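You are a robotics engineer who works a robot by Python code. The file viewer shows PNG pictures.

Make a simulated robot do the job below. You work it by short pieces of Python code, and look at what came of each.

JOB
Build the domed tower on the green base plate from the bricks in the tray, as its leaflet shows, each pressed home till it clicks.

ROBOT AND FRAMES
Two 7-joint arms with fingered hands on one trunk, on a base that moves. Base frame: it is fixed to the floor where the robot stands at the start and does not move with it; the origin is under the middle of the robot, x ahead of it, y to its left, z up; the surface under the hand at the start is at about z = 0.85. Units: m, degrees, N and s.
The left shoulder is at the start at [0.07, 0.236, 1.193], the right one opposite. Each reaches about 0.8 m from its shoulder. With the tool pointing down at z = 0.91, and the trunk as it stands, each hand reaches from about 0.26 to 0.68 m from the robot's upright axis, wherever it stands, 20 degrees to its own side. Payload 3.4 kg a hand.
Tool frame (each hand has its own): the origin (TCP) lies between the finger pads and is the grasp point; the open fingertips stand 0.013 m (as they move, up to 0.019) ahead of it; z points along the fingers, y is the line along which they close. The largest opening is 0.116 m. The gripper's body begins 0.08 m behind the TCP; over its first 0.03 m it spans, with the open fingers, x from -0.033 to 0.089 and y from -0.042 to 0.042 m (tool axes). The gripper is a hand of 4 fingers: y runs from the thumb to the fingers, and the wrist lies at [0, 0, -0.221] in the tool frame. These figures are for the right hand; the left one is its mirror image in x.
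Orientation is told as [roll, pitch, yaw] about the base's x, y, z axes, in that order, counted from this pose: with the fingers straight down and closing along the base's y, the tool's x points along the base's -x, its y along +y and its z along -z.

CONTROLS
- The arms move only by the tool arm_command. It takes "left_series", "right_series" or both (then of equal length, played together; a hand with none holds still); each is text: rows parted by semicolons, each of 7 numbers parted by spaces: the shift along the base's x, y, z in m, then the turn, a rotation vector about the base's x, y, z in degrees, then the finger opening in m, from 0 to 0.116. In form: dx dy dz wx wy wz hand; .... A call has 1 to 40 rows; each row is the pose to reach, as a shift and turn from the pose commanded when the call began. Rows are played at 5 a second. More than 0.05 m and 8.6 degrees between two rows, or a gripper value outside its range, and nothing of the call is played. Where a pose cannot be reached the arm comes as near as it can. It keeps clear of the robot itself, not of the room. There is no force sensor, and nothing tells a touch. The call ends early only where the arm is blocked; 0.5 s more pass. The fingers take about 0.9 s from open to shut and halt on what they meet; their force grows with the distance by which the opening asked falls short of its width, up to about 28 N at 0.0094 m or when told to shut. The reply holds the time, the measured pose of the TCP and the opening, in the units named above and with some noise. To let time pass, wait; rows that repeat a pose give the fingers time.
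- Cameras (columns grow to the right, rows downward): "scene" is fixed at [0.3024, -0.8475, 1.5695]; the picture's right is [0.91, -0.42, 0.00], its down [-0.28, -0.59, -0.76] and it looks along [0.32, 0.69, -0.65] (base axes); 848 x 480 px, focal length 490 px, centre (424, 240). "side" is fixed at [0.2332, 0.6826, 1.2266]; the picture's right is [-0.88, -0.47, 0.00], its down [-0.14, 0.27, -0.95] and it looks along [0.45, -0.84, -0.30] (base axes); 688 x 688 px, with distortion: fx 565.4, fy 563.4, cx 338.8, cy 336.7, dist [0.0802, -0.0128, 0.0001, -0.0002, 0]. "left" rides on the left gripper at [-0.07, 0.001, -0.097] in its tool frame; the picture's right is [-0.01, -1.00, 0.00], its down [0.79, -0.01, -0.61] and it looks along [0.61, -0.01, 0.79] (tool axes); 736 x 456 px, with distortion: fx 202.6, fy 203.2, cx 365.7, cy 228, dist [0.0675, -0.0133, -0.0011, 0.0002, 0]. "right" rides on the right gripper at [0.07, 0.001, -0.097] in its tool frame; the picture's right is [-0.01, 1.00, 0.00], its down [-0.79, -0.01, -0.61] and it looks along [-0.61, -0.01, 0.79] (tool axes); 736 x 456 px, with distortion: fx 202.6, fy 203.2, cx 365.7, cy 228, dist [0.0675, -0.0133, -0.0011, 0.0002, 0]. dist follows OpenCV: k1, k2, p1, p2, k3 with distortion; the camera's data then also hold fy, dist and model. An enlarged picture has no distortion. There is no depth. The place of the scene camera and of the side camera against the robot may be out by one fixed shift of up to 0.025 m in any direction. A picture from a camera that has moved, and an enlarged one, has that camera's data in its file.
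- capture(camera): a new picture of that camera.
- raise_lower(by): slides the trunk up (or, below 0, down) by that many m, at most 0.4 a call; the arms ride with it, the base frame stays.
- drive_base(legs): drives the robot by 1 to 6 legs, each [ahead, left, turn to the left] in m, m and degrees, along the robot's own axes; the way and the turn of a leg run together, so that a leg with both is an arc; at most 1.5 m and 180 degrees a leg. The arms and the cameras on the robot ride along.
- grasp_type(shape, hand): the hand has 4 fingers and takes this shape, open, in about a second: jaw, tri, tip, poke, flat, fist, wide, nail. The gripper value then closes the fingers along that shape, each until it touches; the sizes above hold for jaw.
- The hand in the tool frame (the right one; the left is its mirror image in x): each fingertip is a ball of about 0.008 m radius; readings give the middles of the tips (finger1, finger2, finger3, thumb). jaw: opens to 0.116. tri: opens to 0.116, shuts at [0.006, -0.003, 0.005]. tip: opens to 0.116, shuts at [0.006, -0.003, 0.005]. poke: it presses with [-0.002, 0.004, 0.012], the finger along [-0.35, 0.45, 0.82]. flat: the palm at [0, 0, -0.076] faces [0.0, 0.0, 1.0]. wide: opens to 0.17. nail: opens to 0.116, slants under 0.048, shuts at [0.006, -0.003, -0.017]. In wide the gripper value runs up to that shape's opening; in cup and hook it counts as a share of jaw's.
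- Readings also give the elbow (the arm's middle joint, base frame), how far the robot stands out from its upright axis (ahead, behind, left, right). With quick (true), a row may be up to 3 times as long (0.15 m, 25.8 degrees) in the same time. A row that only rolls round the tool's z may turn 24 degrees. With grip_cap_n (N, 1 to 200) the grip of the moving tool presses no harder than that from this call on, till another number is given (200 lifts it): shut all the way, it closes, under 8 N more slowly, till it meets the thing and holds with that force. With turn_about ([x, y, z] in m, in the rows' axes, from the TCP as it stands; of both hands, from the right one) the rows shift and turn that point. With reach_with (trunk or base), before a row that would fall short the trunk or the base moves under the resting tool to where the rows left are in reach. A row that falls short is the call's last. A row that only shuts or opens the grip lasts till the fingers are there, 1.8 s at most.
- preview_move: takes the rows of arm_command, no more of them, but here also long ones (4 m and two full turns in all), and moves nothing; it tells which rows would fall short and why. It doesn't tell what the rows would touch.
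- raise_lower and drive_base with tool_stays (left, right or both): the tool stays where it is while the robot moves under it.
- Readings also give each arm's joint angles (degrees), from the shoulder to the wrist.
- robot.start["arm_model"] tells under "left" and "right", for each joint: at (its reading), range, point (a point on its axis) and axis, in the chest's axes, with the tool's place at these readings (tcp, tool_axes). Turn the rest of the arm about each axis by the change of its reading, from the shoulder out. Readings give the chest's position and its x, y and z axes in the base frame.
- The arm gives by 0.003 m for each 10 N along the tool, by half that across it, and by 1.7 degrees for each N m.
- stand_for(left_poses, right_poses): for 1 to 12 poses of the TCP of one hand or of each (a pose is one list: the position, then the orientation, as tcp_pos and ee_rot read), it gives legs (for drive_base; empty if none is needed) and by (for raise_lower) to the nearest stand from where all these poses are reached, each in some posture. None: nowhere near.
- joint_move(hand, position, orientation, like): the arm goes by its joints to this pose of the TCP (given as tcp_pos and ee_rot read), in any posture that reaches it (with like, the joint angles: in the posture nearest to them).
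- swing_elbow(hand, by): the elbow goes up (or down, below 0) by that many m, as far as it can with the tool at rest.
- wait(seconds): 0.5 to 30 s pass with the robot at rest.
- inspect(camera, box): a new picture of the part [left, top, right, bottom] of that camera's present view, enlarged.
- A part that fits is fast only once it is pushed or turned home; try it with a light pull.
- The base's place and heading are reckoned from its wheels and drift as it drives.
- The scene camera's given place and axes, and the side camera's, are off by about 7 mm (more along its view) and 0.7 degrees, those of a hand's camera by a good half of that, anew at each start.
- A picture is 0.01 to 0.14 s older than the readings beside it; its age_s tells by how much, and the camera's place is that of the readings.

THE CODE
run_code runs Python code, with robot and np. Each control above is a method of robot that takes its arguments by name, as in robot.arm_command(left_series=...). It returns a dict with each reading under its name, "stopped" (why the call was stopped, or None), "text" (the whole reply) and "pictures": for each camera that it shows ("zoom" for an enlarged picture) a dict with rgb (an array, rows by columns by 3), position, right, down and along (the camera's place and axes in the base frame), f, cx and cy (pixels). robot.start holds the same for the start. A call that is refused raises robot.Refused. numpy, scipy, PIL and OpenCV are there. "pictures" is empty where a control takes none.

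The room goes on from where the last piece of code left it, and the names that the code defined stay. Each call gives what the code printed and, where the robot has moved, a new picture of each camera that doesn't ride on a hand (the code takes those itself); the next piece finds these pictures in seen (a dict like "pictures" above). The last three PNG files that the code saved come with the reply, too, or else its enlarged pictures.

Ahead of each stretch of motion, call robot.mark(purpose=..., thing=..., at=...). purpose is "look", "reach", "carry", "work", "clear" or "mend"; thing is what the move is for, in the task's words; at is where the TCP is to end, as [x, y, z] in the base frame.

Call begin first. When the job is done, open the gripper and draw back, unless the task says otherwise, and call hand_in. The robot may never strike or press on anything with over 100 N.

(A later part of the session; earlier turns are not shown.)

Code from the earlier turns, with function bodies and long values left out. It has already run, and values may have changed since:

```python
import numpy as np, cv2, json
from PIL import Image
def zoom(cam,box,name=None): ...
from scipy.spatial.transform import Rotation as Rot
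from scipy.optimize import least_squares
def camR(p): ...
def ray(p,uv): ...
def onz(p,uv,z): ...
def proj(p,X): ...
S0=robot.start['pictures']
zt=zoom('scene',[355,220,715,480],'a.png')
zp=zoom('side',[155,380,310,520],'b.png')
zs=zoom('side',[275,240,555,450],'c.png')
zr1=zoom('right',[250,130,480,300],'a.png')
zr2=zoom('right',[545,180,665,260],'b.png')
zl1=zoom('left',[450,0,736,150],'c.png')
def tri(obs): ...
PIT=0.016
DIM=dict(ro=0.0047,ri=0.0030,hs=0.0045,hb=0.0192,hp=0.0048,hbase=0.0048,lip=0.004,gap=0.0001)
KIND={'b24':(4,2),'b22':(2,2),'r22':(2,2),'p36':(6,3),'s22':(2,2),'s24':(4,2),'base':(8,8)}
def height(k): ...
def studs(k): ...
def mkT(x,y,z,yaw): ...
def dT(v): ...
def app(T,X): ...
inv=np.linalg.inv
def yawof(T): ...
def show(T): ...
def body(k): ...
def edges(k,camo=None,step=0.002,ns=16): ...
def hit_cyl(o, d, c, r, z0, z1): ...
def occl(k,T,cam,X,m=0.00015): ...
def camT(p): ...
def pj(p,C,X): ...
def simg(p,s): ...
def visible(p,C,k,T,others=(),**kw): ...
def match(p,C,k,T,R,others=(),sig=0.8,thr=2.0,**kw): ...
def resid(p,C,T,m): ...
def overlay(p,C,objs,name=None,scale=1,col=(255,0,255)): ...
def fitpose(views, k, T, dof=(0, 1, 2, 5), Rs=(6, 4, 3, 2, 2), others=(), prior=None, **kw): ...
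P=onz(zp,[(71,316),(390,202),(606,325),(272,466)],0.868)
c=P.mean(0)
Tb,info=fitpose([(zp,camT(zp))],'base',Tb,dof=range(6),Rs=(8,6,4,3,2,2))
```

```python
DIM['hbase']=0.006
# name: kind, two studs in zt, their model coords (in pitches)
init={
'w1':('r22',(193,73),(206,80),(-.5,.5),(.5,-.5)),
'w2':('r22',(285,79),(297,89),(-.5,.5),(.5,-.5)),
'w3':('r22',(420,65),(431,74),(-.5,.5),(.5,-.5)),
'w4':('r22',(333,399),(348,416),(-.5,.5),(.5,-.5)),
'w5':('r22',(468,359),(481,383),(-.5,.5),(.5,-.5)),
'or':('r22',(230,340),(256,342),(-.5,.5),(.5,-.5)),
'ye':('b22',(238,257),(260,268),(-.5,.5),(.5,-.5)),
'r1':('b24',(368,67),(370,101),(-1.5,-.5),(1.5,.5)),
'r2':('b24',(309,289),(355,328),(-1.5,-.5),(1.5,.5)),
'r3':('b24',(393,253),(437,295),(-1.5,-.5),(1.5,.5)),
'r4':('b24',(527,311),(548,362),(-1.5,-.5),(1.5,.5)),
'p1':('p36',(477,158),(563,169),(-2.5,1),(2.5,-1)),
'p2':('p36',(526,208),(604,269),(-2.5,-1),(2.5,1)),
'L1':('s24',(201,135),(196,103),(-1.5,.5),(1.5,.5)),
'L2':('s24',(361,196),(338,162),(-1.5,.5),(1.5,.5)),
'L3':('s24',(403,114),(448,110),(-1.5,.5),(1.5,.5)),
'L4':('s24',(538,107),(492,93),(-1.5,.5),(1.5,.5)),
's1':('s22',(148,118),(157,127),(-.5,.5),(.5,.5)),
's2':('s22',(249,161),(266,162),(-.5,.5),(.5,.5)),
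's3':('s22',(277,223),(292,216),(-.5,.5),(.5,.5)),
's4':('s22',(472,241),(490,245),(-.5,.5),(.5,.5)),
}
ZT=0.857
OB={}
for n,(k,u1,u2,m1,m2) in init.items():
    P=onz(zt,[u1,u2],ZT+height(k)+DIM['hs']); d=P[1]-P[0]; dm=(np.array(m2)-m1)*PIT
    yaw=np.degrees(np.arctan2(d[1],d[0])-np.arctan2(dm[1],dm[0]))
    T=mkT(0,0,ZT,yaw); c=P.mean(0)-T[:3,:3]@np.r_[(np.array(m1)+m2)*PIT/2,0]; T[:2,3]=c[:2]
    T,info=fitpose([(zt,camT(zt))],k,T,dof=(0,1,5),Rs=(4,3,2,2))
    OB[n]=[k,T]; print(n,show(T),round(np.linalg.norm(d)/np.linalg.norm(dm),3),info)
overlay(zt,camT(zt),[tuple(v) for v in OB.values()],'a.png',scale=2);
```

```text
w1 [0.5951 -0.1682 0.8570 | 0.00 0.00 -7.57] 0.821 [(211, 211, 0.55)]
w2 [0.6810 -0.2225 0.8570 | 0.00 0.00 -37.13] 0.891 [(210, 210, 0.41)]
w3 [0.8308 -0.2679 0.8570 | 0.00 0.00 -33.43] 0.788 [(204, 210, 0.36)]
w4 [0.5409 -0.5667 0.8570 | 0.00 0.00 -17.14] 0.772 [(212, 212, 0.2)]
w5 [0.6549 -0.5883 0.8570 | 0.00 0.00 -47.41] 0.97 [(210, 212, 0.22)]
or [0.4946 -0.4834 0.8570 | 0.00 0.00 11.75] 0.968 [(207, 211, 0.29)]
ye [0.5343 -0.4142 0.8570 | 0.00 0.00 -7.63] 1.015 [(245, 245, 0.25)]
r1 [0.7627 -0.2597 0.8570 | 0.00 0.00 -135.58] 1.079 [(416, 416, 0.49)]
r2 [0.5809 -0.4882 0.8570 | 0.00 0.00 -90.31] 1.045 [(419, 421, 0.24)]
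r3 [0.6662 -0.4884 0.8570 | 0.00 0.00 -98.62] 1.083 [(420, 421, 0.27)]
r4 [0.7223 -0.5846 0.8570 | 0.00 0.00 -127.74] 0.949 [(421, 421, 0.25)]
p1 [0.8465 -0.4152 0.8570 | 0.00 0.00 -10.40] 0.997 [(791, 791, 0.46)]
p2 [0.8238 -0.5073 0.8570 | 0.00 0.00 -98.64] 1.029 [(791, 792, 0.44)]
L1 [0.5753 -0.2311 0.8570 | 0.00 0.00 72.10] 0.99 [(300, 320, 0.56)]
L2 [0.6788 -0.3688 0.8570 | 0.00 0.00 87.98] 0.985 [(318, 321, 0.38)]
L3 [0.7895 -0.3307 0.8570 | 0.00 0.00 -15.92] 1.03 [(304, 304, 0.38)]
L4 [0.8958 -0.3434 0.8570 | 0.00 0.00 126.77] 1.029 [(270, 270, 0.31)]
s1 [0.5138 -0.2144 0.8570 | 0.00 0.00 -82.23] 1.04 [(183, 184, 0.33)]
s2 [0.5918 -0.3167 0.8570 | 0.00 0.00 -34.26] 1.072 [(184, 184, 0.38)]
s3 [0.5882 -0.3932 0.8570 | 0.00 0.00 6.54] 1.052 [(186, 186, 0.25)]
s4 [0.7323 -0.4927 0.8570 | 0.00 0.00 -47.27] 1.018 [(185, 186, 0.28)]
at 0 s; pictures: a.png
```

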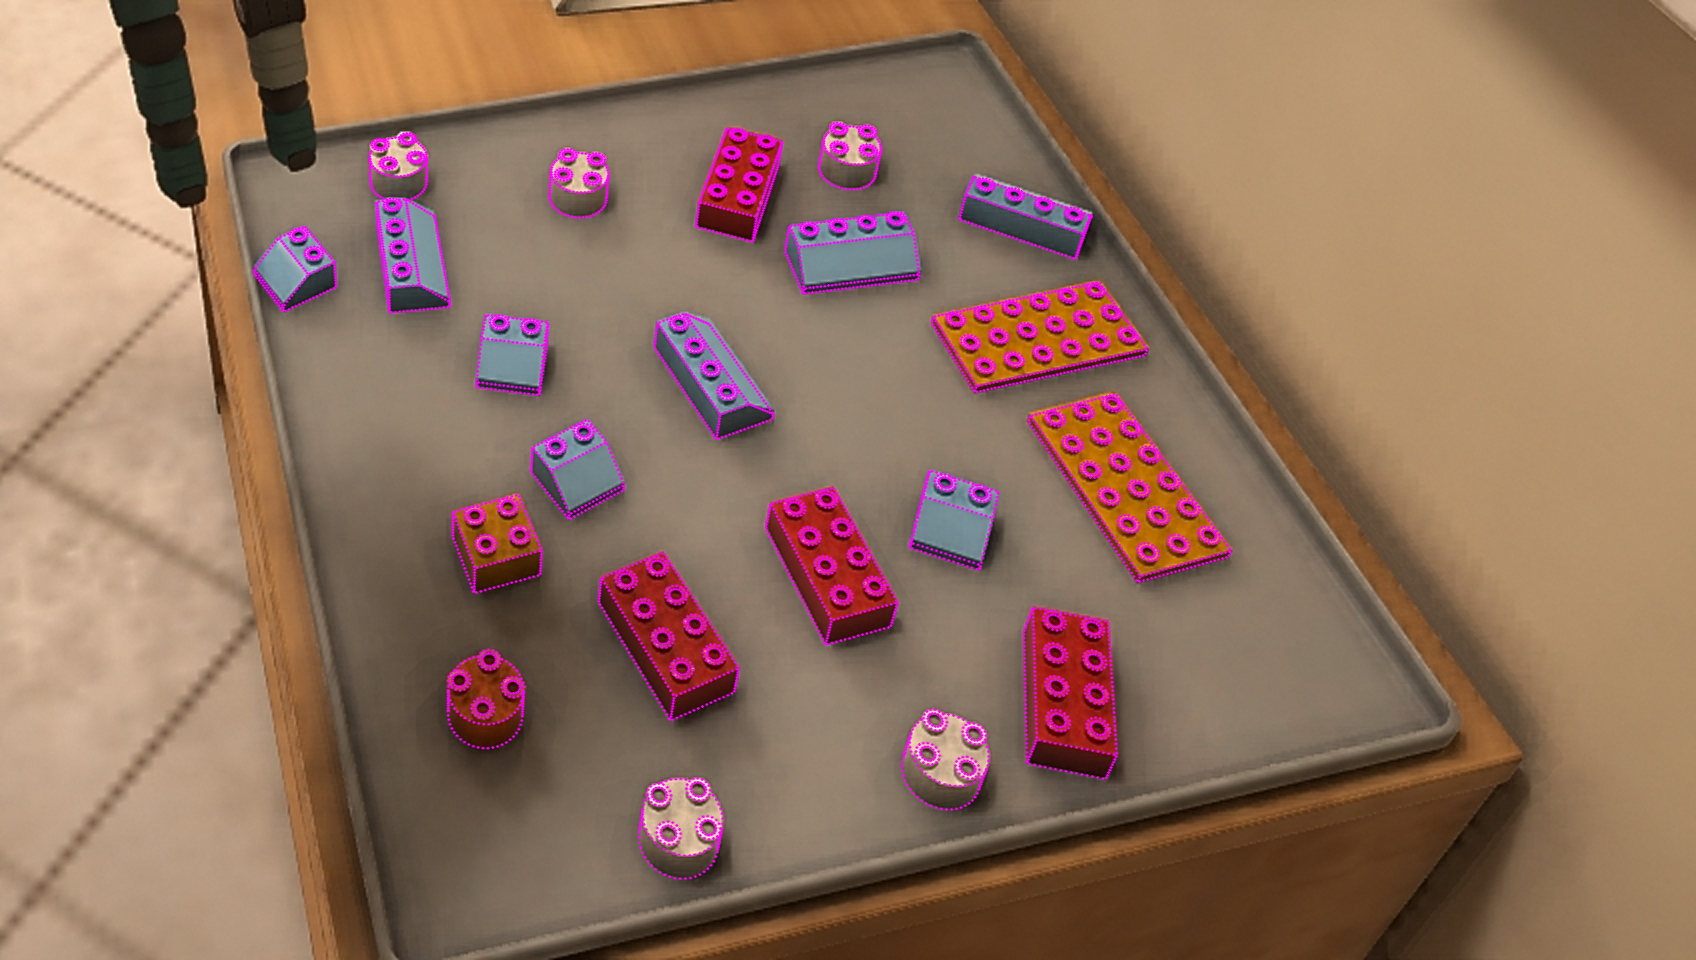

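```python
def top(n): k,T=OB[n]; return app(T,[*studs(k).mean(0),height(k)+DIM['hs']])[0]
def pnp(p,pts,sp=0.015,sr=0.02):
    C=camT(p); X=np.array([x for x,u in pts]); U=np.array([u for x,u in pts])
    f=lambda v: np.r_[(pj(p,C@dT(v),X)-U).ravel(),v[:3]/sp,v[3:]/sr]
    s=least_squares(f,np.zeros(6),x_scale=0.01); print(s.x,np.abs(s.fun[:-6]).max()); return C@dT(s.x)
CAM={'scene':camT(zt)}
CAM['side']=pnp(zs,[(top('ye'),(483,307)),(top('or'),(551,292)),(top('w1'),(301,381)),(top('w2'),(228,343)),(top('w3'),(96,302)),(top('w4'),(524,264)),(top('w5'),(416,245))])
CAM['right']=pnp(zr1,[(top('ye'),(314.2,135.5)),(top('or'),(215,81.5)),(top('w1'),(611,203)),(top('w2'),(529,282)),(top('w3'),(462,387)),(top('w4'),(117,143)),(top('w5'),(128,261)),(top('p1'),(330,386)),(top('p2'),(245,373))])
CAM['left']=pnp(zl1,[(top('ye'),(467.5,207)),(top('or'),(525,282)),(top('w1'),(112,59)),(top('s1'),(138,223)),(top('r2'),(660,110)),(top('L1'),(195,130))])
CAM0={'scene':camT(zt),'side':camT(zs),'right':camT(zr1),'left':camT(zl1)}
Tb_s=CAM['side']@inv(CAM0['side'])@Tb; print(show(Tb_s))
OB['base']=['base',Tb_s]
V0=[]
for b in ([365,245,506,325],[470,240,611,320],[410,300,551,380],[515,290,656,370],[415,365,556,445],[470,380,620,465],[350,135,491,215]): V0.append(('scene',zoom('scene',b)))
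for b in ([290,280,405,395],[370,280,485,395],[410,260,525,375],[160,385,305,515]): V0.append(('side',zoom('side',b)))
for b in ([258,142,381,218],[355,152,478,228],[262,212,385,288],[330,220,453,296],[545,180,665,260]): V0.append(('right',zoom('right',b)))
for b in ([460,0,600,86],[560,0,700,86],[596,30,736,116],[460,40,600,126],[200,0,323,76]): V0.append(('left',zoom('left',b)))
objs=[tuple(v) for v in OB.values()]
ims=[overlay(p,CAM[c],objs) for c,p in V0]
def sheet(ims,name,cols=3,w=600):
    ims=[cv2.resize(i,(w,int(i.shape[0]*w/i.shape[1])),interpolation=cv2.INTER_AREA) for i in ims]
    h=max(i.shape[0] for i in ims); rows=(len(ims)+cols-1)//cols; S=np.zeros((rows*h,cols*w,3),np.uint8)
    for j,i in enumerate(ims): S[j//cols*h:j//cols*h+i.shape[0],j%cols*w:j%cols*w+w]=i
    Image.fromarray(S).save(name)
sheet([ims[i] for i in (0,6,11,12,15,16,18,20,14)],'a.png'); sheet(ims[7:11],'b.png',2)
```

```text
[-0.0032  0.0104 -0.0333  0.0024 -0.0163 -0.0013] 0.6711873088897278
[-0.0046  0.0149  0.0058 -0.0031  0.015  -0.0064] 1.9527719788802642
[-0.0133 -0.002  -0.0234 -0.0008  0.0059 -0.0111] 1.5162960250140145
[0.6685 0.2019 0.8589 | 0.03 -0.10 -17.88]
at 0 s; pictures: a.png, b.png
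```

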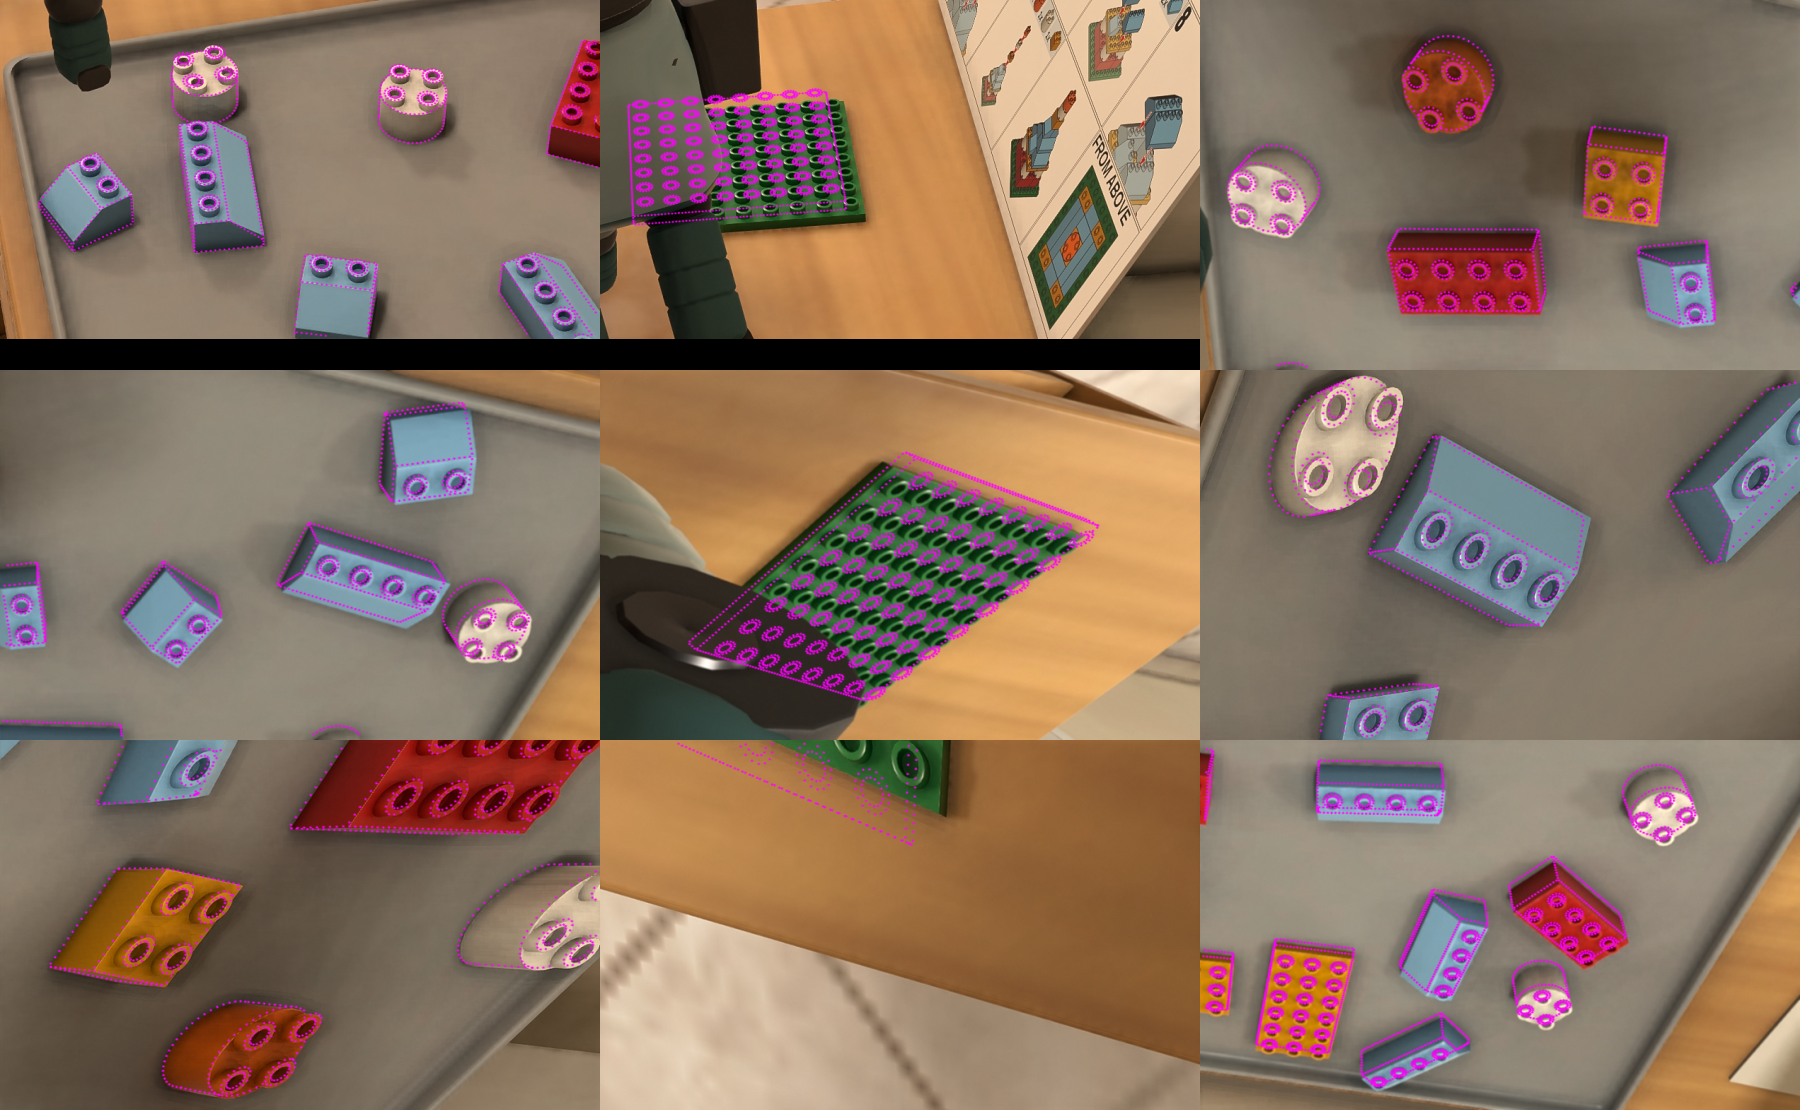

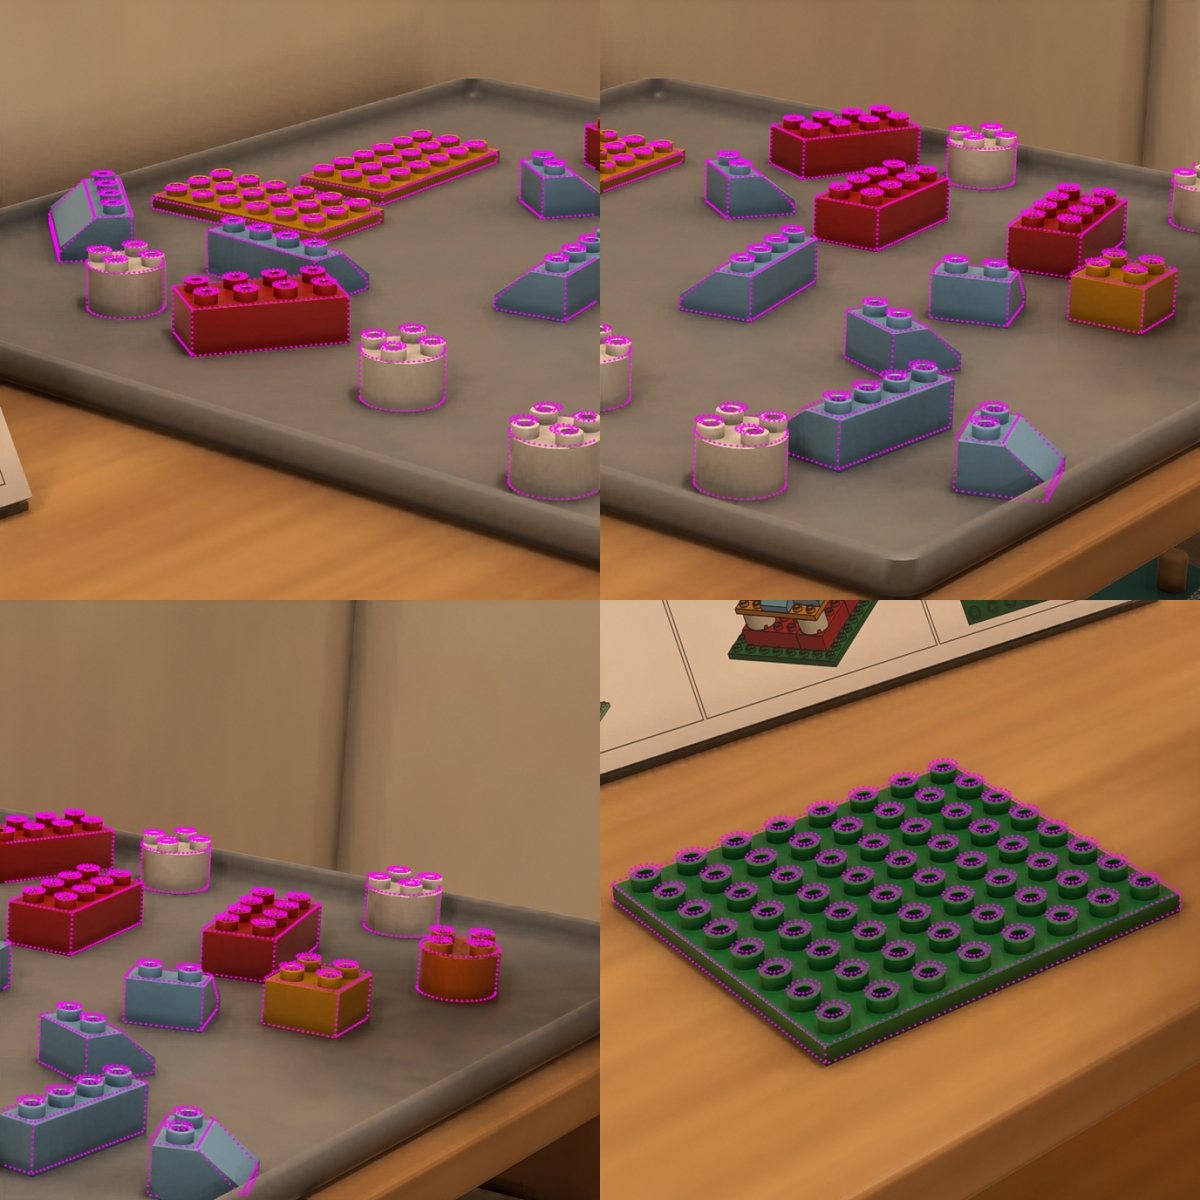

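```python
from scipy.spatial import cKDTree
class LS:
    # tiny block Gauss-Newton with IRLS
    def __init__(s): s.x={}; s.blocks=[]
    def var(s,n,d): s.x.setdefault(n,np.zeros(d))
    def add(s,f,names,c=None,w=1.): s.blocks.append((f,names,c,w))
    def solve(s,it=4):
        idx={};N=0
        for n,v in s.x.items(): idx[n]=np.arange(N,N+len(v)); N+=len(v)
        for _ in range(it):
            H=np.eye(N)*1e-3; g=np.zeros(N)
            for f,names,c,w in s.blocks:
                a=[s.x[n].copy() for n in names]; r=f(*a); J=[]
                for v in a:
                    for j in range(len(v)):
                        v[j]+=1e-6; J.append((f(*a)-r)/1e-6); v[j]-=1e-6
                J=np.array(J).T; W=w*w*(np.ones(len(r)) if c is None else 1/(1+(r/c)**2))
                ii=np.concatenate([idx[n] for n in names]); H[np.ix_(ii,ii)]+=J.T@(W[:,None]*J); g[ii]+=J.T@(W*r)
            d=-np.linalg.solve(H,g)
            for n in s.x: s.x[n]+=d[idx[n]]
        s.cov=np.linalg.inv(H); s.sd={n:np.sqrt(np.diag(s.cov)[idx[n]]) for n in s.x}
def dimjac(k,camo,P,names):
    P0=edges(k,camo)[0]; i=cKDTree(P0).query(P)[1]; J=[]
    for n in names:
        DIM[n]+=1e-6; P1=edges(k,camo)[0]; DIM[n]-=1e-6
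        J.append((P1-P0)[i]/1e-6 if len(P1)==len(P0) else 0*P)
    return np.array(J)
def err6(A,B):
    E=inv(A)@B; return np.r_[E[:3,3],Rot.from_matrix(E[:3,:3]).as_rotvec()]
def mv(T,v,dz=0):
    N=T.copy(); N[:2,3]+=v[:2]; N[2,3]+=dz; c,s=np.cos(v[2]),np.sin(v[2]); N[:3,:3]=np.array([[c,-s,0],[s,c,0],[0,0,1]])@T[:3,:3]; return N
DN=['ro','ri','hs','hb','hp','hbase','lip','gap']
def BA0(R,views,pts=(),fitdim=True,skip=()):
    ls=LS(); ls.var('dim',len(DN)); ls.var('zt',1); ls.var('zb',1); ls.var('sh',3)
    for c in CAM: ls.var(c,6)
    for n in OB: ls.var(n,3); ls.add(lambda v:v/0.05,[n])
    ls.add(lambda v:v/(0.001 if fitdim else 1e-7),['dim']); ls.add(lambda v:v/0.05,['zb']); ls.add(lambda v:v/0.013,['sh'])
    for c in CAM:
        sg=np.array([.004,.004,.004,.005,.005,.005]) if c in('left','right') else np.array([.005,.005,.009,.009,.009,.009])
        def pr(v,sh,c=c,sg=sg):
            C0=CAM0[c].copy()
            if c in('scene','side'): C0[:3,3]+=sh
            return err6(C0,CAM[c]@dT(v))/sg
        ls.add(pr,[c,'sh'])
    st=[]
    for c,p in views:
        for n,(k,T) in OB.items():
            if n in skip: continue
            u=pj(p,CAM[c],T[:3,3])[0]
            if not(-200<u[0]<1000 and -200<u[1]<800): continue
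            m=match(p,CAM[c],k,T,R,[tuple(v) for a,v in OB.items() if a!=n and np.linalg.norm(v[1][:3,3]-T[:3,3])<0.15],sig=max(.8,R/5))
            if m is None or len(m['P'])<20: continue
            J=dimjac(k,app(inv(T),CAM[c][:3,3])[0],m['P'],DN)
            def f(vc,vo,vz,vd,p=p,c=c,T=T,m=m,J=J):
                return ((pj(p,CAM[c]@dT(vc),app(mv(T,vo,vz[0]),m['P']+np.tensordot(vd,J,1)))-m['q'])*m['n']).sum(1)*m['w']
            ls.add(f,[c,n,'zb' if n=='base' else 'zt','dim'],c=max(.5,R/5),w=0.5); st.append(np.median(abs(resid(p,CAM[c],T,m))))
    for c,p,n,X,u in pts:
        ls.add(lambda vc,vo,vz,p=p,c=c,n=n,X=X,u=u:(pj(p,CAM[c]@dT(vc),app(mv(OB[n][1],vo,vz[0]),X))[0]-u)*2,[c,n,'zb'])
    ls.solve(3)
    for c in CAM: CAM[c]=CAM[c]@dT(ls.x[c])
    for n in OB: OB[n][1]=mv(OB[n][1],ls.x[n],ls.x['zb' if n=='base' else 'zt'][0])
    for n,d in zip(DN,ls.x['dim']): DIM[n]+=d
    print(R,np.round(np.mean(st),2),'zt',OB['ye'][1][2,3].round(4),show(OB['base'][1]),'sh',ls.x['sh'])
zz=DIM['hbase']+DIM['hs']
pts=[('side',zp,'base',np.array([a*.056,b*.056,zz]),np.array(u)) for a,b,u in [(1,1,(71,316)),(1,-1,(390,202)),(-1,-1,(606,325)),(-1,1,(272,466))]]
pts+=[('right',zr2,'base',np.array([a*.056,b*.056,zz]),np.array(u)) for a,b,u in [(-1,-1,(366,145)),(-1,1,(573,217))]]
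for R in (6,5,4,3): BA0(R,V0,pts,fitdim=False,skip=['base'])
objs=[tuple(v) for v in OB.values()]
ims=[overlay(p,CAM[c],objs) for c,p in V0]
sheet([ims[i] for i in (0,6,11,12,15,16,18,20,14)],'a.png')
```

```text
6 1.68 zt 0.8509 [0.6626 0.1824 0.8476 | 0.03 -0.10 -18.29] sh [-0.0124  0.0082 -0.0082]
5 0.93 zt 0.8518 [0.6625 0.1796 0.8479 | 0.03 -0.10 -18.34] sh [-0.0121  0.0076 -0.0071]
4 0.7 zt 0.8522 [0.6627 0.1790 0.8480 | 0.03 -0.10 -18.35] sh [-0.0121  0.0081 -0.0067]
3 0.57 zt 0.8522 [0.6624 0.1787 0.8479 | 0.03 -0.10 -18.37] sh [-0.0123  0.0084 -0.0068]
at 0 s; pictures: a.png
```

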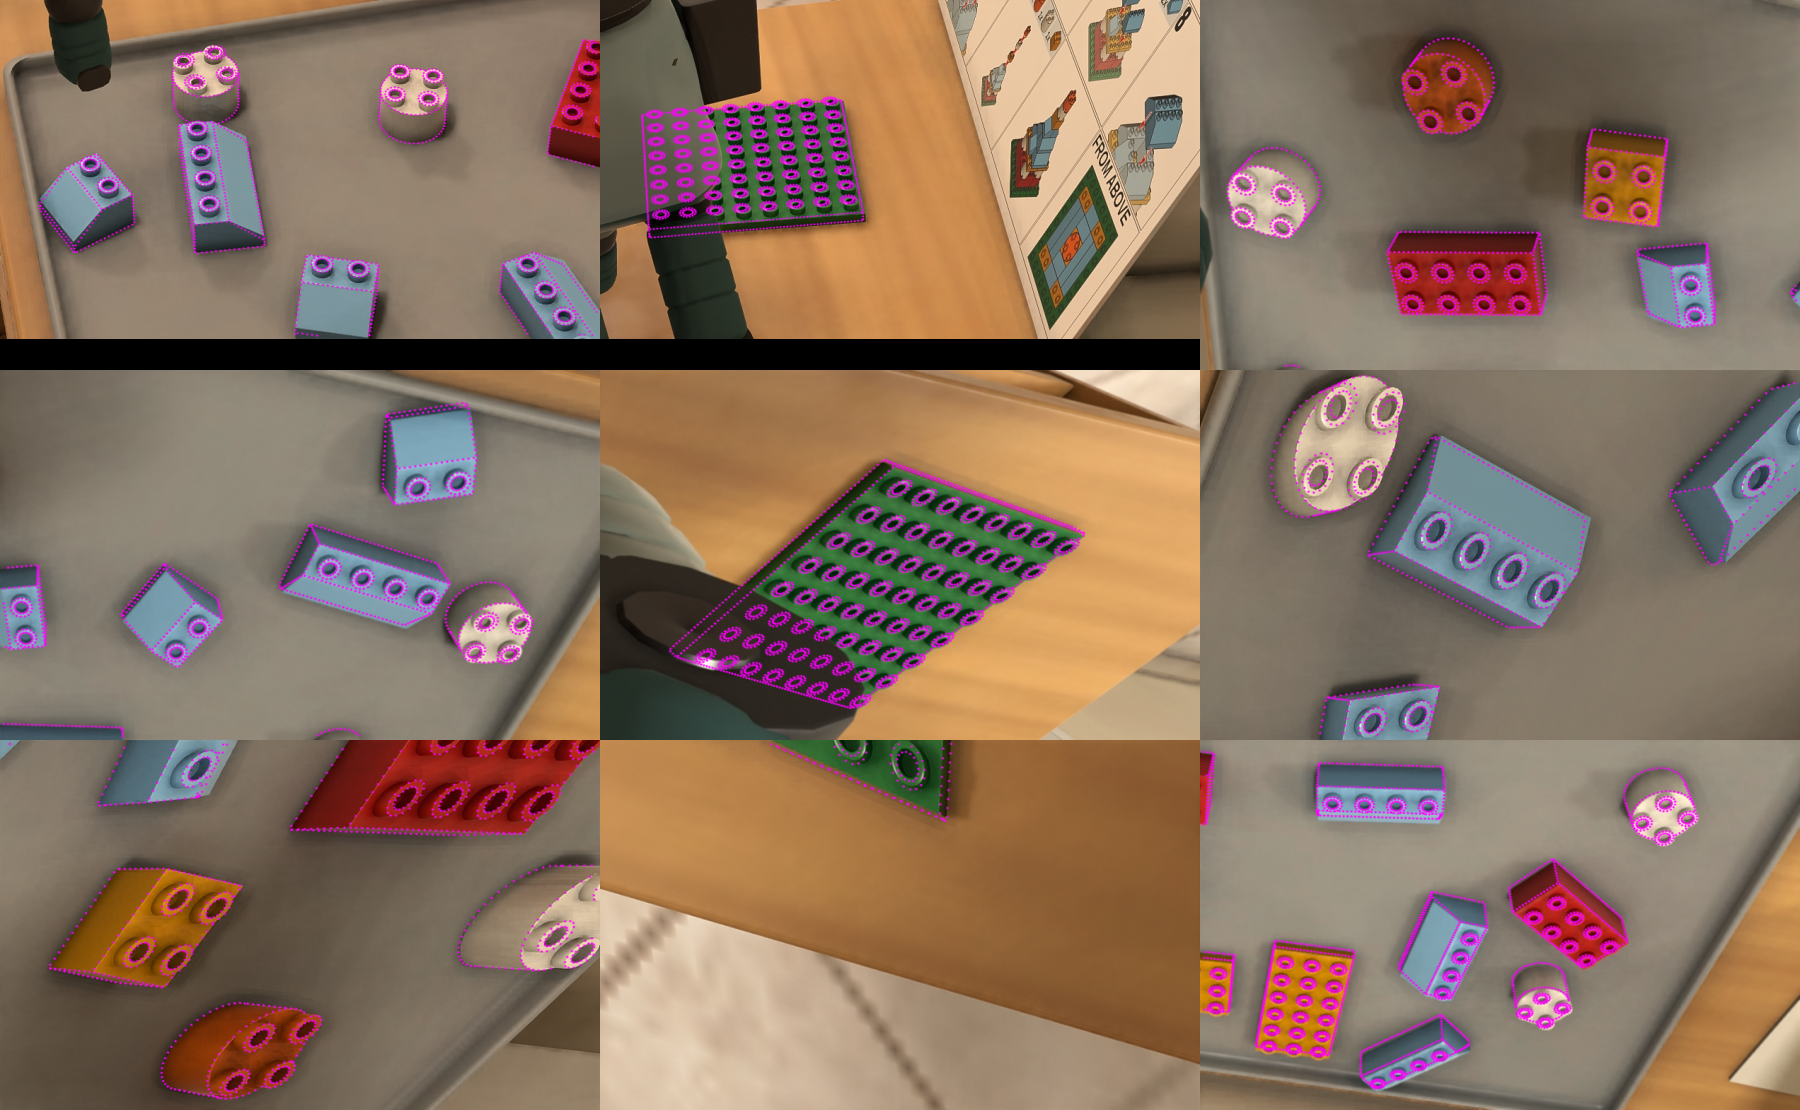

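```python
OB['base'][1]=mkT(*OB['base'][1][:3,3],yawof(OB['base'][1]))
for R in (5,4,3,3,2,2): BA0(R,V0,(),fitdim=True)
print({k:round(v*1000,2) for k,v in DIM.items()})
for n,(k,T) in OB.items(): print(n,show(T))
for c in CAM: print(c,err6(CAM0[c],CAM[c]))
def withC(p,C):
    q={k:v for k,v in p.items() if not k.startswith('_')}; q['position']=C[:3,3].copy(); q['right'],q['down'],q['along']=C[:3,0].copy(),C[:3,1].copy(),C[:3,2].copy(); return q
sc=withC(S0['scene'],CAM['scene']); sd=withC(S0['side'],CAM['side'])
pl=withC(robot.capture(camera='left')['pictures']['left'],CAM['left']); pr=withC(robot.capture(camera='right')['pictures']['right'],CAM['right'])
print('shelf',onz(sd,[[135,574],[554,335]],0.848),onz(sc,[[717,427],[415,133]],0.848),onz(pr,[[717,202],[247,97]],0.848))
print('tray',onz(sc,[[368,262],[570,230],[700,420]],0.862),onz(pl,[[435,92],[662,153]],0.862))
print('leaflet BR',tri([(sd,(296,377)),(sc,(458,222))]),'TR',tri([(sd,(239,218)),(sc,(536,113))]),'BL',onz(sd,[[30,461]],0.849),onz(sc,[[429,134],[536,217]],0.849))
print('fuse main',tri([(sd,(268,102)),(sc,(596,23))]),'T',tri([(sd,(381,120)),(sc,(803,154))]),'box bl',tri([(sd,(229,170)),(sc,(592,83))]),'br',tri([(sd,(385,166)),(sc,(810,255))]))
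print('estop',tri([(pl,(341,166)),(sc,(241,396))]),tri([(pl,(387,166)),(sc,(257,469))]))
z=zoom('left',[300,125,430,235],'a.png'); z2=zoom('right',[390,0,560,60],'b.png')
print({k:v for k,v in z.items() if k!='rgb'})
```

```text
5 0.68 zt 0.8549 [0.6613 0.1769 0.8505 | 0.00 0.00 -18.44] sh [-0.0138  0.008  -0.0069]
4 0.43 zt 0.8554 [0.6611 0.1759 0.8506 | 0.00 0.00 -18.45] sh [-0.0144  0.0079 -0.0066]
3 0.26 zt 0.8555 [0.6609 0.1757 0.8506 | 0.00 0.00 -18.44] sh [-0.0146  0.0079 -0.0066]
3 0.25 zt 0.8555 [0.6609 0.1757 0.8506 | 0.00 0.00 -18.44] sh [-0.0147  0.0078 -0.0066]
2 0.25 zt 0.8555 [0.6609 0.1757 0.8506 | 0.00 0.00 -18.43] sh [-0.0147  0.0078 -0.0066]
2 0.25 zt 0.8555 [0.6608 0.1757 0.8506 | 0.00 0.00 -18.43] sh [-0.0147  0.0078 -0.0066]
{'ro': np.float64(4.62), 'ri': np.float64(2.85), 'hs': np.float64(4.29), 'hb': np.float64(18.8), 'hp': np.float64(5.97), 'hbase': np.float64(6.0), 'lip': np.float64(6.83), 'gap': np.float64(0.27)}
w1 [0.5779 -0.1781 0.8555 | 0.00 0.00 0.34]
w2 [0.6618 -0.2326 0.8555 | 0.00 0.00 -37.20]
w3 [0.8085 -0.2795 0.8555 | 0.00 0.00 -34.49]
w4 [0.5207 -0.5693 0.8555 | 0.00 0.00 -17.78]
w5 [0.6330 -0.5922 0.8555 | 0.00 0.00 -48.06]
or [0.4758 -0.4864 0.8555 | 0.00 0.00 11.03]
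ye [0.5157 -0.4188 0.8555 | 0.00 0.00 -8.23]
r1 [0.7420 -0.2701 0.8555 | 0.00 0.00 -136.29]
r2 [0.5610 -0.4922 0.8555 | 0.00 0.00 -90.81]
r3 [0.6451 -0.4937 0.8555 | 0.00 0.00 -99.15]
r4 [0.6996 -0.5893 0.8555 | 0.00 0.00 -128.37]
p1 [0.8225 -0.4249 0.8555 | 0.00 0.00 -11.10]
p2 [0.7993 -0.5147 0.8555 | 0.00 0.00 -99.13]
L1 [0.5573 -0.2391 0.8555 | 0.00 0.00 71.86]
L2 [0.6585 -0.3761 0.8555 | 0.00 0.00 87.32]
L3 [0.7675 -0.3409 0.8555 | 0.00 0.00 -16.80]
L4 [0.8717 -0.3545 0.8555 | 0.00 0.00 126.29]
s1 [0.4971 -0.2223 0.8555 | 0.00 0.00 -81.91]
s2 [0.5731 -0.3240 0.8555 | 0.00 0.00 -35.86]
s3 [0.5687 -0.3992 0.8555 | 0.00 0.00 5.32]
s4 [0.7099 -0.4991 0.8555 | 0.00 0.00 -48.49]
base [0.6608 0.1757 0.8506 | 0.00 0.00 -18.43]
scene [-0.0186  0.0046  0.0031 -0.008   0.0068  0.0095]
side [ 0.0091  0.0119 -0.0125  0.0024 -0.0071  0.0004]
right [-0.0027 -0.0033  0.005  -0.0013 -0.0038 -0.0009]
left [-0.002   0.0032 -0.0059 -0.0013  0.0021 -0.0031]
shelf [[ 0.5969  0.3933  0.848 ]
 [ 0.3759 -0.5681  0.848 ]] [[ 0.8568 -0.6922  0.848 ]
 [ 0.8271  0.3499  0.848 ]] [[ 0.5938  0.3872  0.848 ]
 [ 0.3786 -0.5759  0.848 ]]
tray [[ 0.4991 -0.1244  0.862 ]
 [ 0.9417 -0.2244  0.862 ]
 [ 0.8317 -0.6758  0.862 ]] [[ 0.4956 -0.122   0.862 ]
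 [ 0.3913 -0.5772  0.862 ]]
leaflet BR (array([ 0.7317, -0.0846,  0.8538]), [np.float64(3.6), np.float64(3.6)]) TR (array([ 0.8712, -0.1303,  1.1167]), [np.float64(1.0), np.float64(1.0)]) BL [[0.8729 0.3082 0.849 ]] [[ 0.861   0.3247  0.849 ]
 [ 0.9125 -0.1399  0.849 ]]
fuse main (array([ 0.8729, -0.2372,  1.3153]), [np.float64(1.6), np.float64(1.6)]) T (array([ 0.8195, -0.6171,  1.3014]), [np.float64(0.6), np.float64(0.6)]) box bl (array([ 0.9369, -0.1942,  1.1937]), [np.float64(2.2), np.float64(2.2)]) br (array([ 0.8311, -0.67  ,  1.1993]), [np.float64(2.0), np.float64(2.0)])
estop (array([0.1364, 0.1209, 0.2486]), [np.float64(0.6), np.float64(0.6)]) (array([ 0.1365, -0.1181,  0.2447]), [np.float64(2.0), np.float64(2.0)])
{'position': array([ 0.5265, -0.0058,  1.2794]), 'right': array([ 0.0081, -1.    , -0.0005]), 'down': array([-0.7953, -0.0067,  0.6062]), 'along': array([-0.6062, -0.0046, -0.7953]), 'f': 852.6, 'cx': 370.9, 'cy': 424.8, 'age_s': 0.075}
at 0 s; pictures: a.png, b.png
```

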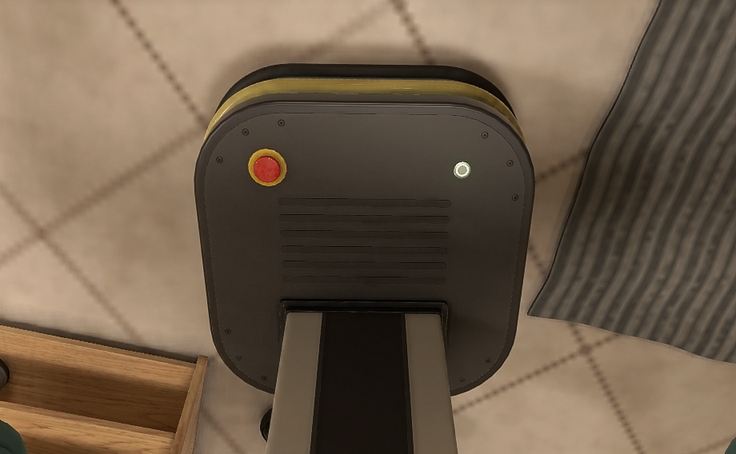

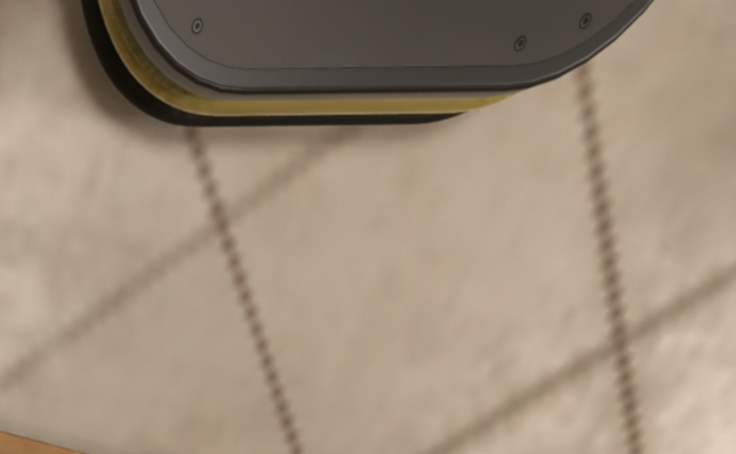

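```python
zb=withC(z,CAM['left'])
print('base top',onz(zb,[[370,101],[196,170],[534,175],[225,370],[505,365]],0.225)); print('bumper',onz(zb,[[370,65],[205,130],[522,130]],0.05))
AM=robot.start['arm_model']
def fk(h,q,full=False):
    m=AM[h]; T=np.eye(4); pts=[];axs=[]
    for j in range(7):
        a=np.array(m['axis'][j]); a=a/np.linalg.norm(a); p=np.array(m['point'][j]); pts.append(app(T,p)[0]); axs.append(T[:3,:3]@a)
        R=Rot.from_rotvec(a*np.radians(q[j]-m['at'][j])).as_matrix(); E=np.eye(4); E[:3,:3]=R; E[:3,3]=p-R@p; T=T@E
    T0=np.eye(4); T0[:3,:3]=np.array(m['tool_axes']).T; T0[:3,3]=m['tcp']
    return (T@T0,np.array(pts),np.array(axs)) if full else T@T0
R0=np.diag([-1.,1,-1])
def toolT(pos,rpy):
    T=np.eye(4); T[:3,:3]=Rot.from_euler('xyz',rpy,degrees=True).as_matrix()@R0; T[:3,3]=pos; return T
def rpyof(T): return Rot.from_matrix(T[:3,:3]@R0).as_euler('xyz',degrees=True)
SH=np.radians(-12.77); U=np.array([np.cos(SH),np.sin(SH)]); Vv=np.array([-np.sin(SH),np.cos(SH)])
uv=lambda p:np.array([p[:2]@U,p[:2]@Vv])
for n,(k,T) in OB.items(): print(n,uv(T[:3,3]),round(yawof(T)+12.77,1))
for h in('left','right'):
    P=np.array(AM[h]['point']); print(h,np.linalg.norm(P[3]-P[1]),np.linalg.norm(P[5]-P[3]))
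    for q in ([0,0,0,2,0,0,0],[0,0,0,90,0,0,0]): T,p,a=fk(h,q,True); print(q,p[[1,3,5]].round(3).tolist(),T[:3,3],rpyof(T))
zoom('scene',[560,0,848,300],'a.png'); zoom('side',[190,20,420,250],'b.png')
ps=[list(np.r_[OB[n][1][:2,3],0.875])+[0,0,0] for n in ('L4','p2','r4','w4','s1','w3')]+[[0.661,0.176,0.875,0,0,0],[0.661,0.176,1.03,0,0,0]]
print(robot.stand_for(right_poses=ps)['text']); print(robot.stand_for(left_poses=ps)['text'])
```

```text
base top [[ 0.2113 -0.0057  0.225 ]
 [ 0.1228  0.2152  0.225 ]
 [ 0.1215 -0.2166  0.225 ]
 [-0.1831  0.2064  0.225 ]
 [-0.169  -0.2107  0.225 ]]
bumper [[ 0.2076 -0.0055  0.05  ]
 [ 0.1155  0.2317  0.05  ]
 [ 0.121  -0.2258  0.05  ]]
w1 [ 0.6029 -0.046 ] 13.1
w2 [ 0.6969 -0.0806] -24.4
w3 [ 0.8503 -0.0939] -21.7
w4 [ 0.6336 -0.4401] -5.0
w5 [ 0.7482 -0.4376] -35.3
or [ 0.5715 -0.3692] 23.8
ye [ 0.5955 -0.2945] 4.5
r1 [ 0.7834 -0.0994] -123.5
r2 [ 0.6559 -0.3561] -78.0
r3 [ 0.7383 -0.3389] -86.4
r4 [ 0.8125 -0.4201] -115.6
p1 [ 0.8961 -0.2326] 1.7
p2 [ 0.8933 -0.3253] -86.4
L1 [ 0.5964 -0.11  ] 84.6
L2 [ 0.7253 -0.2213] 100.1
L3 [ 0.8239 -0.1629] -4.0
L4 [ 0.9285 -0.153 ] 139.1
s1 [ 0.5339 -0.1069] -69.1
s2 [ 0.6306 -0.1893] -23.1
s3 [ 0.6428 -0.2636] 18.1
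s4 [ 0.8027 -0.3298] -35.7
base [0.6057 0.3174] -5.7
left 0.27501603589609097 0.3048424183082138
[0, 0, 0, 2, 0, 0, 0] [[0.067, 0.238, -0.0], [0.096, 0.237, -0.274], [0.079, 0.237, -0.578]] [ 0.0873  0.2366 -0.7991] [  2.1537  -0.0794 -89.9943]
[0, 0, 0, 90, 0, 0, 0] [[0.067, 0.238, -0.0], [0.096, 0.237, -0.274], [0.4, 0.237, -0.301]] [ 0.6212  0.2373 -0.3008] [ 90.1537  -0.0826 -89.9934]
right 0.2749913453183573 0.3048935059984059
[0, 0, 0, 2, 0, 0, 0] [[0.067, -0.234, 0.001], [0.096, -0.235, -0.273], [0.079, -0.235, -0.577]] [ 0.0872 -0.2355 -0.7985] [  2.1544  -0.0803 -90.0072]
[0, 0, 0, 90, 0, 0, 0] [[0.067, -0.234, 0.001], [0.096, -0.235, -0.273], [0.4, -0.235, -0.301]] [ 0.6213 -0.2349 -0.3002] [ 90.1544  -0.0744 -90.0095]
legs: None
by: None
legs: None
by: None
at 0 s; pictures: scene, side, a.png, b.png
```

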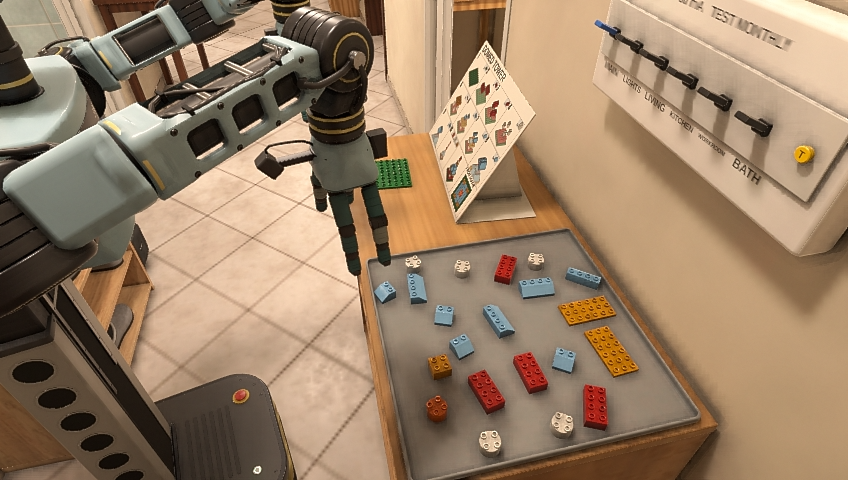

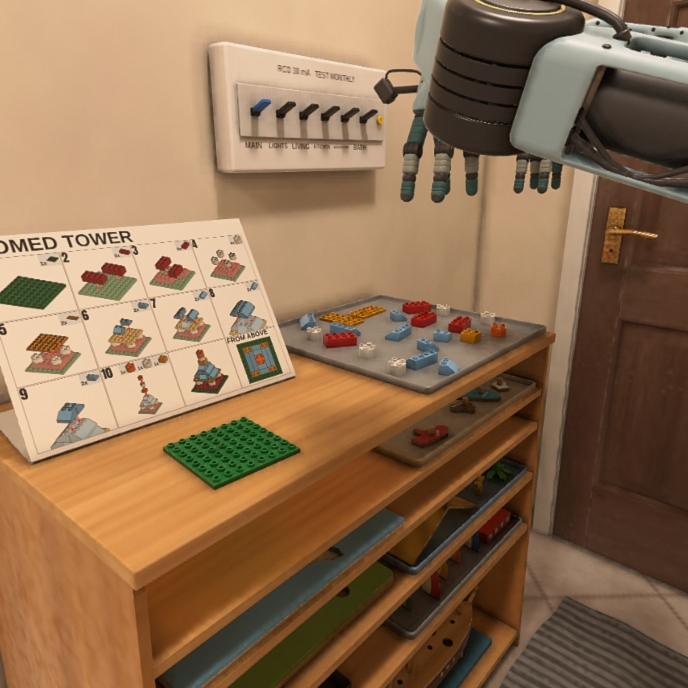

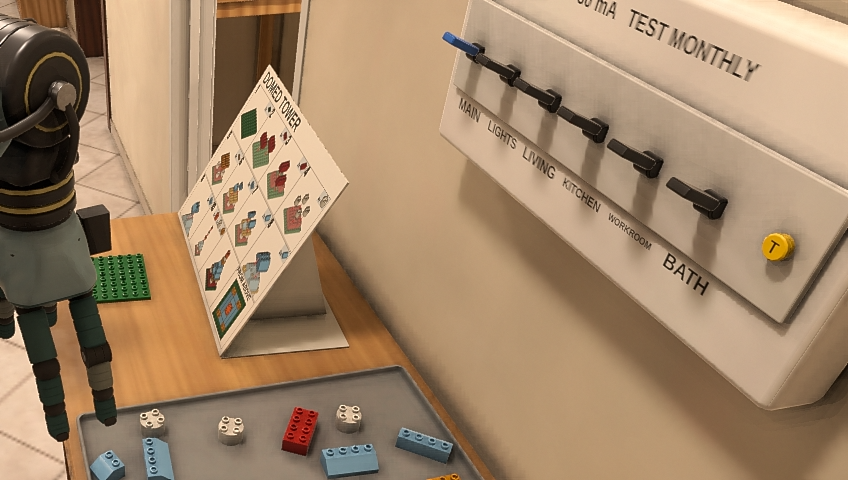

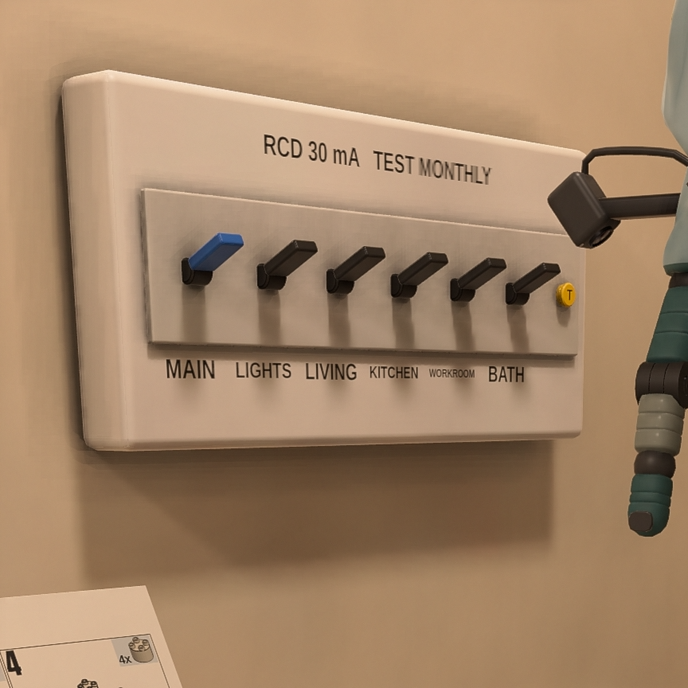

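```python
def standT(theta,margin,vsh):
    th=np.radians(theta); ext=0.105*np.cos(th)+0.115*abs(np.sin(th))+0.11
    u=0.494-margin-ext; v=vsh-(0.07*np.sin(th)-0.236*np.cos(th))
    xy=u*U+v*Vv; return mkT(xy[0],xy[1],0,theta-12.77)
Tr0=toolT(robot.start['right_tcp_pos'],robot.start['right_ee_rot'])
def row(T,T0,g): 
    return np.r_[T[:3,3]-T0[:3,3],np.degrees(Rot.from_matrix(T[:3,:3]@T0[:3,:3].T).as_rotvec()),g]
def ser(rows): return '; '.join(' '.join('%.5f'%x for x in r) for r in rows)
for th in (30,45):
    B=standT(th,0.04,-0.11); print(th,show(B))
    for names in (['r1','base','r4'],['p2','L4'],['s1','w4'],['or','w1']):
        rows=[]
        for n in names:
            p=app(inv(B),[*OB[n][1][:2,3],0.875])[0]; rows.append(row(toolT(p,[0,0,-30]),Tr0,0.05))
        r=robot.preview_move(right_series=ser(rows)); print(names,r['text'])
```

```text
30 [0.2039 0.0147 0.0000 | 0.00 0.00 17.23]
['r1', 'base', 'r4'] right hand would fall short: row 2, 3 (row 2: joint 1, 2 at its end (1 is at the shoulder); short by 0.198 m and 0.0 degrees; another posture of the arm reaches the last pose; with reach_with the robot looks for a place from which the rows are in reach)
right fingertips at the last pose, as now bent (base frame): [[0.31, -0.656, 0.87], [0.343, -0.675, 0.87], [0.277, -0.789, 0.871], [0.244, -0.77, 0.871]]
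['p2', 'L4'] right hand would fall short: row 1, 2 (row 1: joint 1 at its end (1 is at the shoulder); short by 0.017 m and 1.0 degrees; another posture of the arm reaches the last pose; with reach_with the robot looks for a place from which the rows are in reach)
right fingertips at the last pose, as now bent (base frame): [[0.544, -0.482, 0.87], [0.577, -0.501, 0.87], [0.511, -0.616, 0.871], [0.478, -0.597, 0.871]]
['s1', 'w4'] right hand would fall short: row 1, 2 (row 1: joint 4 at its end (1 is at the shoulder); short by 0.135 m and 12.0 degrees; another posture of the arm reaches the last pose; with reach_with the robot looks for a place from which the rows are in reach)
right fingertips at the last pose, as now bent (base frame): [[0.145, -0.583, 0.87], [0.178, -0.602, 0.87], [0.112, -0.717, 0.871], [0.079, -0.698, 0.871]]
['or', 'w1'] every row is in reach
right fingertips at the last pose, as now bent (base frame): [[0.316, -0.227, 0.87], [0.349, -0.246, 0.87], [0.283, -0.36, 0.871], [0.25, -0.341, 0.871]]
45 [0.1854 -0.0345 0.0000 | 0.00 0.00 32.23]
['r1', 'base', 'r4'] every row is in reach
right fingertips at the last pose, as now bent (base frame): [[0.155, -0.675, 0.87], [0.188, -0.694, 0.87], [0.122, -0.809, 0.871], [0.089, -0.79, 0.871]]
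['p2', 'L4'] every row is in reach
right fingertips at the last pose, as now bent (base frame): [[0.425, -0.569, 0.87], [0.458, -0.587, 0.87], [0.392, -0.702, 0.871], [0.36, -0.683, 0.871]]
['s1', 'w4'] right hand would fall short: row 1, 2 (row 1: joint 4, 6 at its end (1 is at the shoulder); short by 0.177 m and 13.0 degrees; another posture of the arm reaches the last pose; with reach_with the robot looks for a place from which the rows are in reach)
right fingertips at the last pose, as now bent (base frame): [[0.014, -0.563, 0.87], [0.047, -0.582, 0.87], [-0.019, -0.696, 0.871], [-0.052, -0.677, 0.871]]
['or', 'w1'] right hand would fall short: row 1, 2 (row 1: joint 2 at its end (1 is at the shoulder); short by 0.197 m and 11.0 degrees; the last pose is in reach with the trunk moved by 0.05 m; with reach_with the robot looks for a place from which the rows are in reach)
right fingertips at the last pose, as now bent (base frame): [[0.271, -0.263, 0.87], [0.304, -0.282, 0.87], [0.238, -0.396, 0.871], [0.205, -0.377, 0.871]]
at 0 s; pictures: scene, side
```

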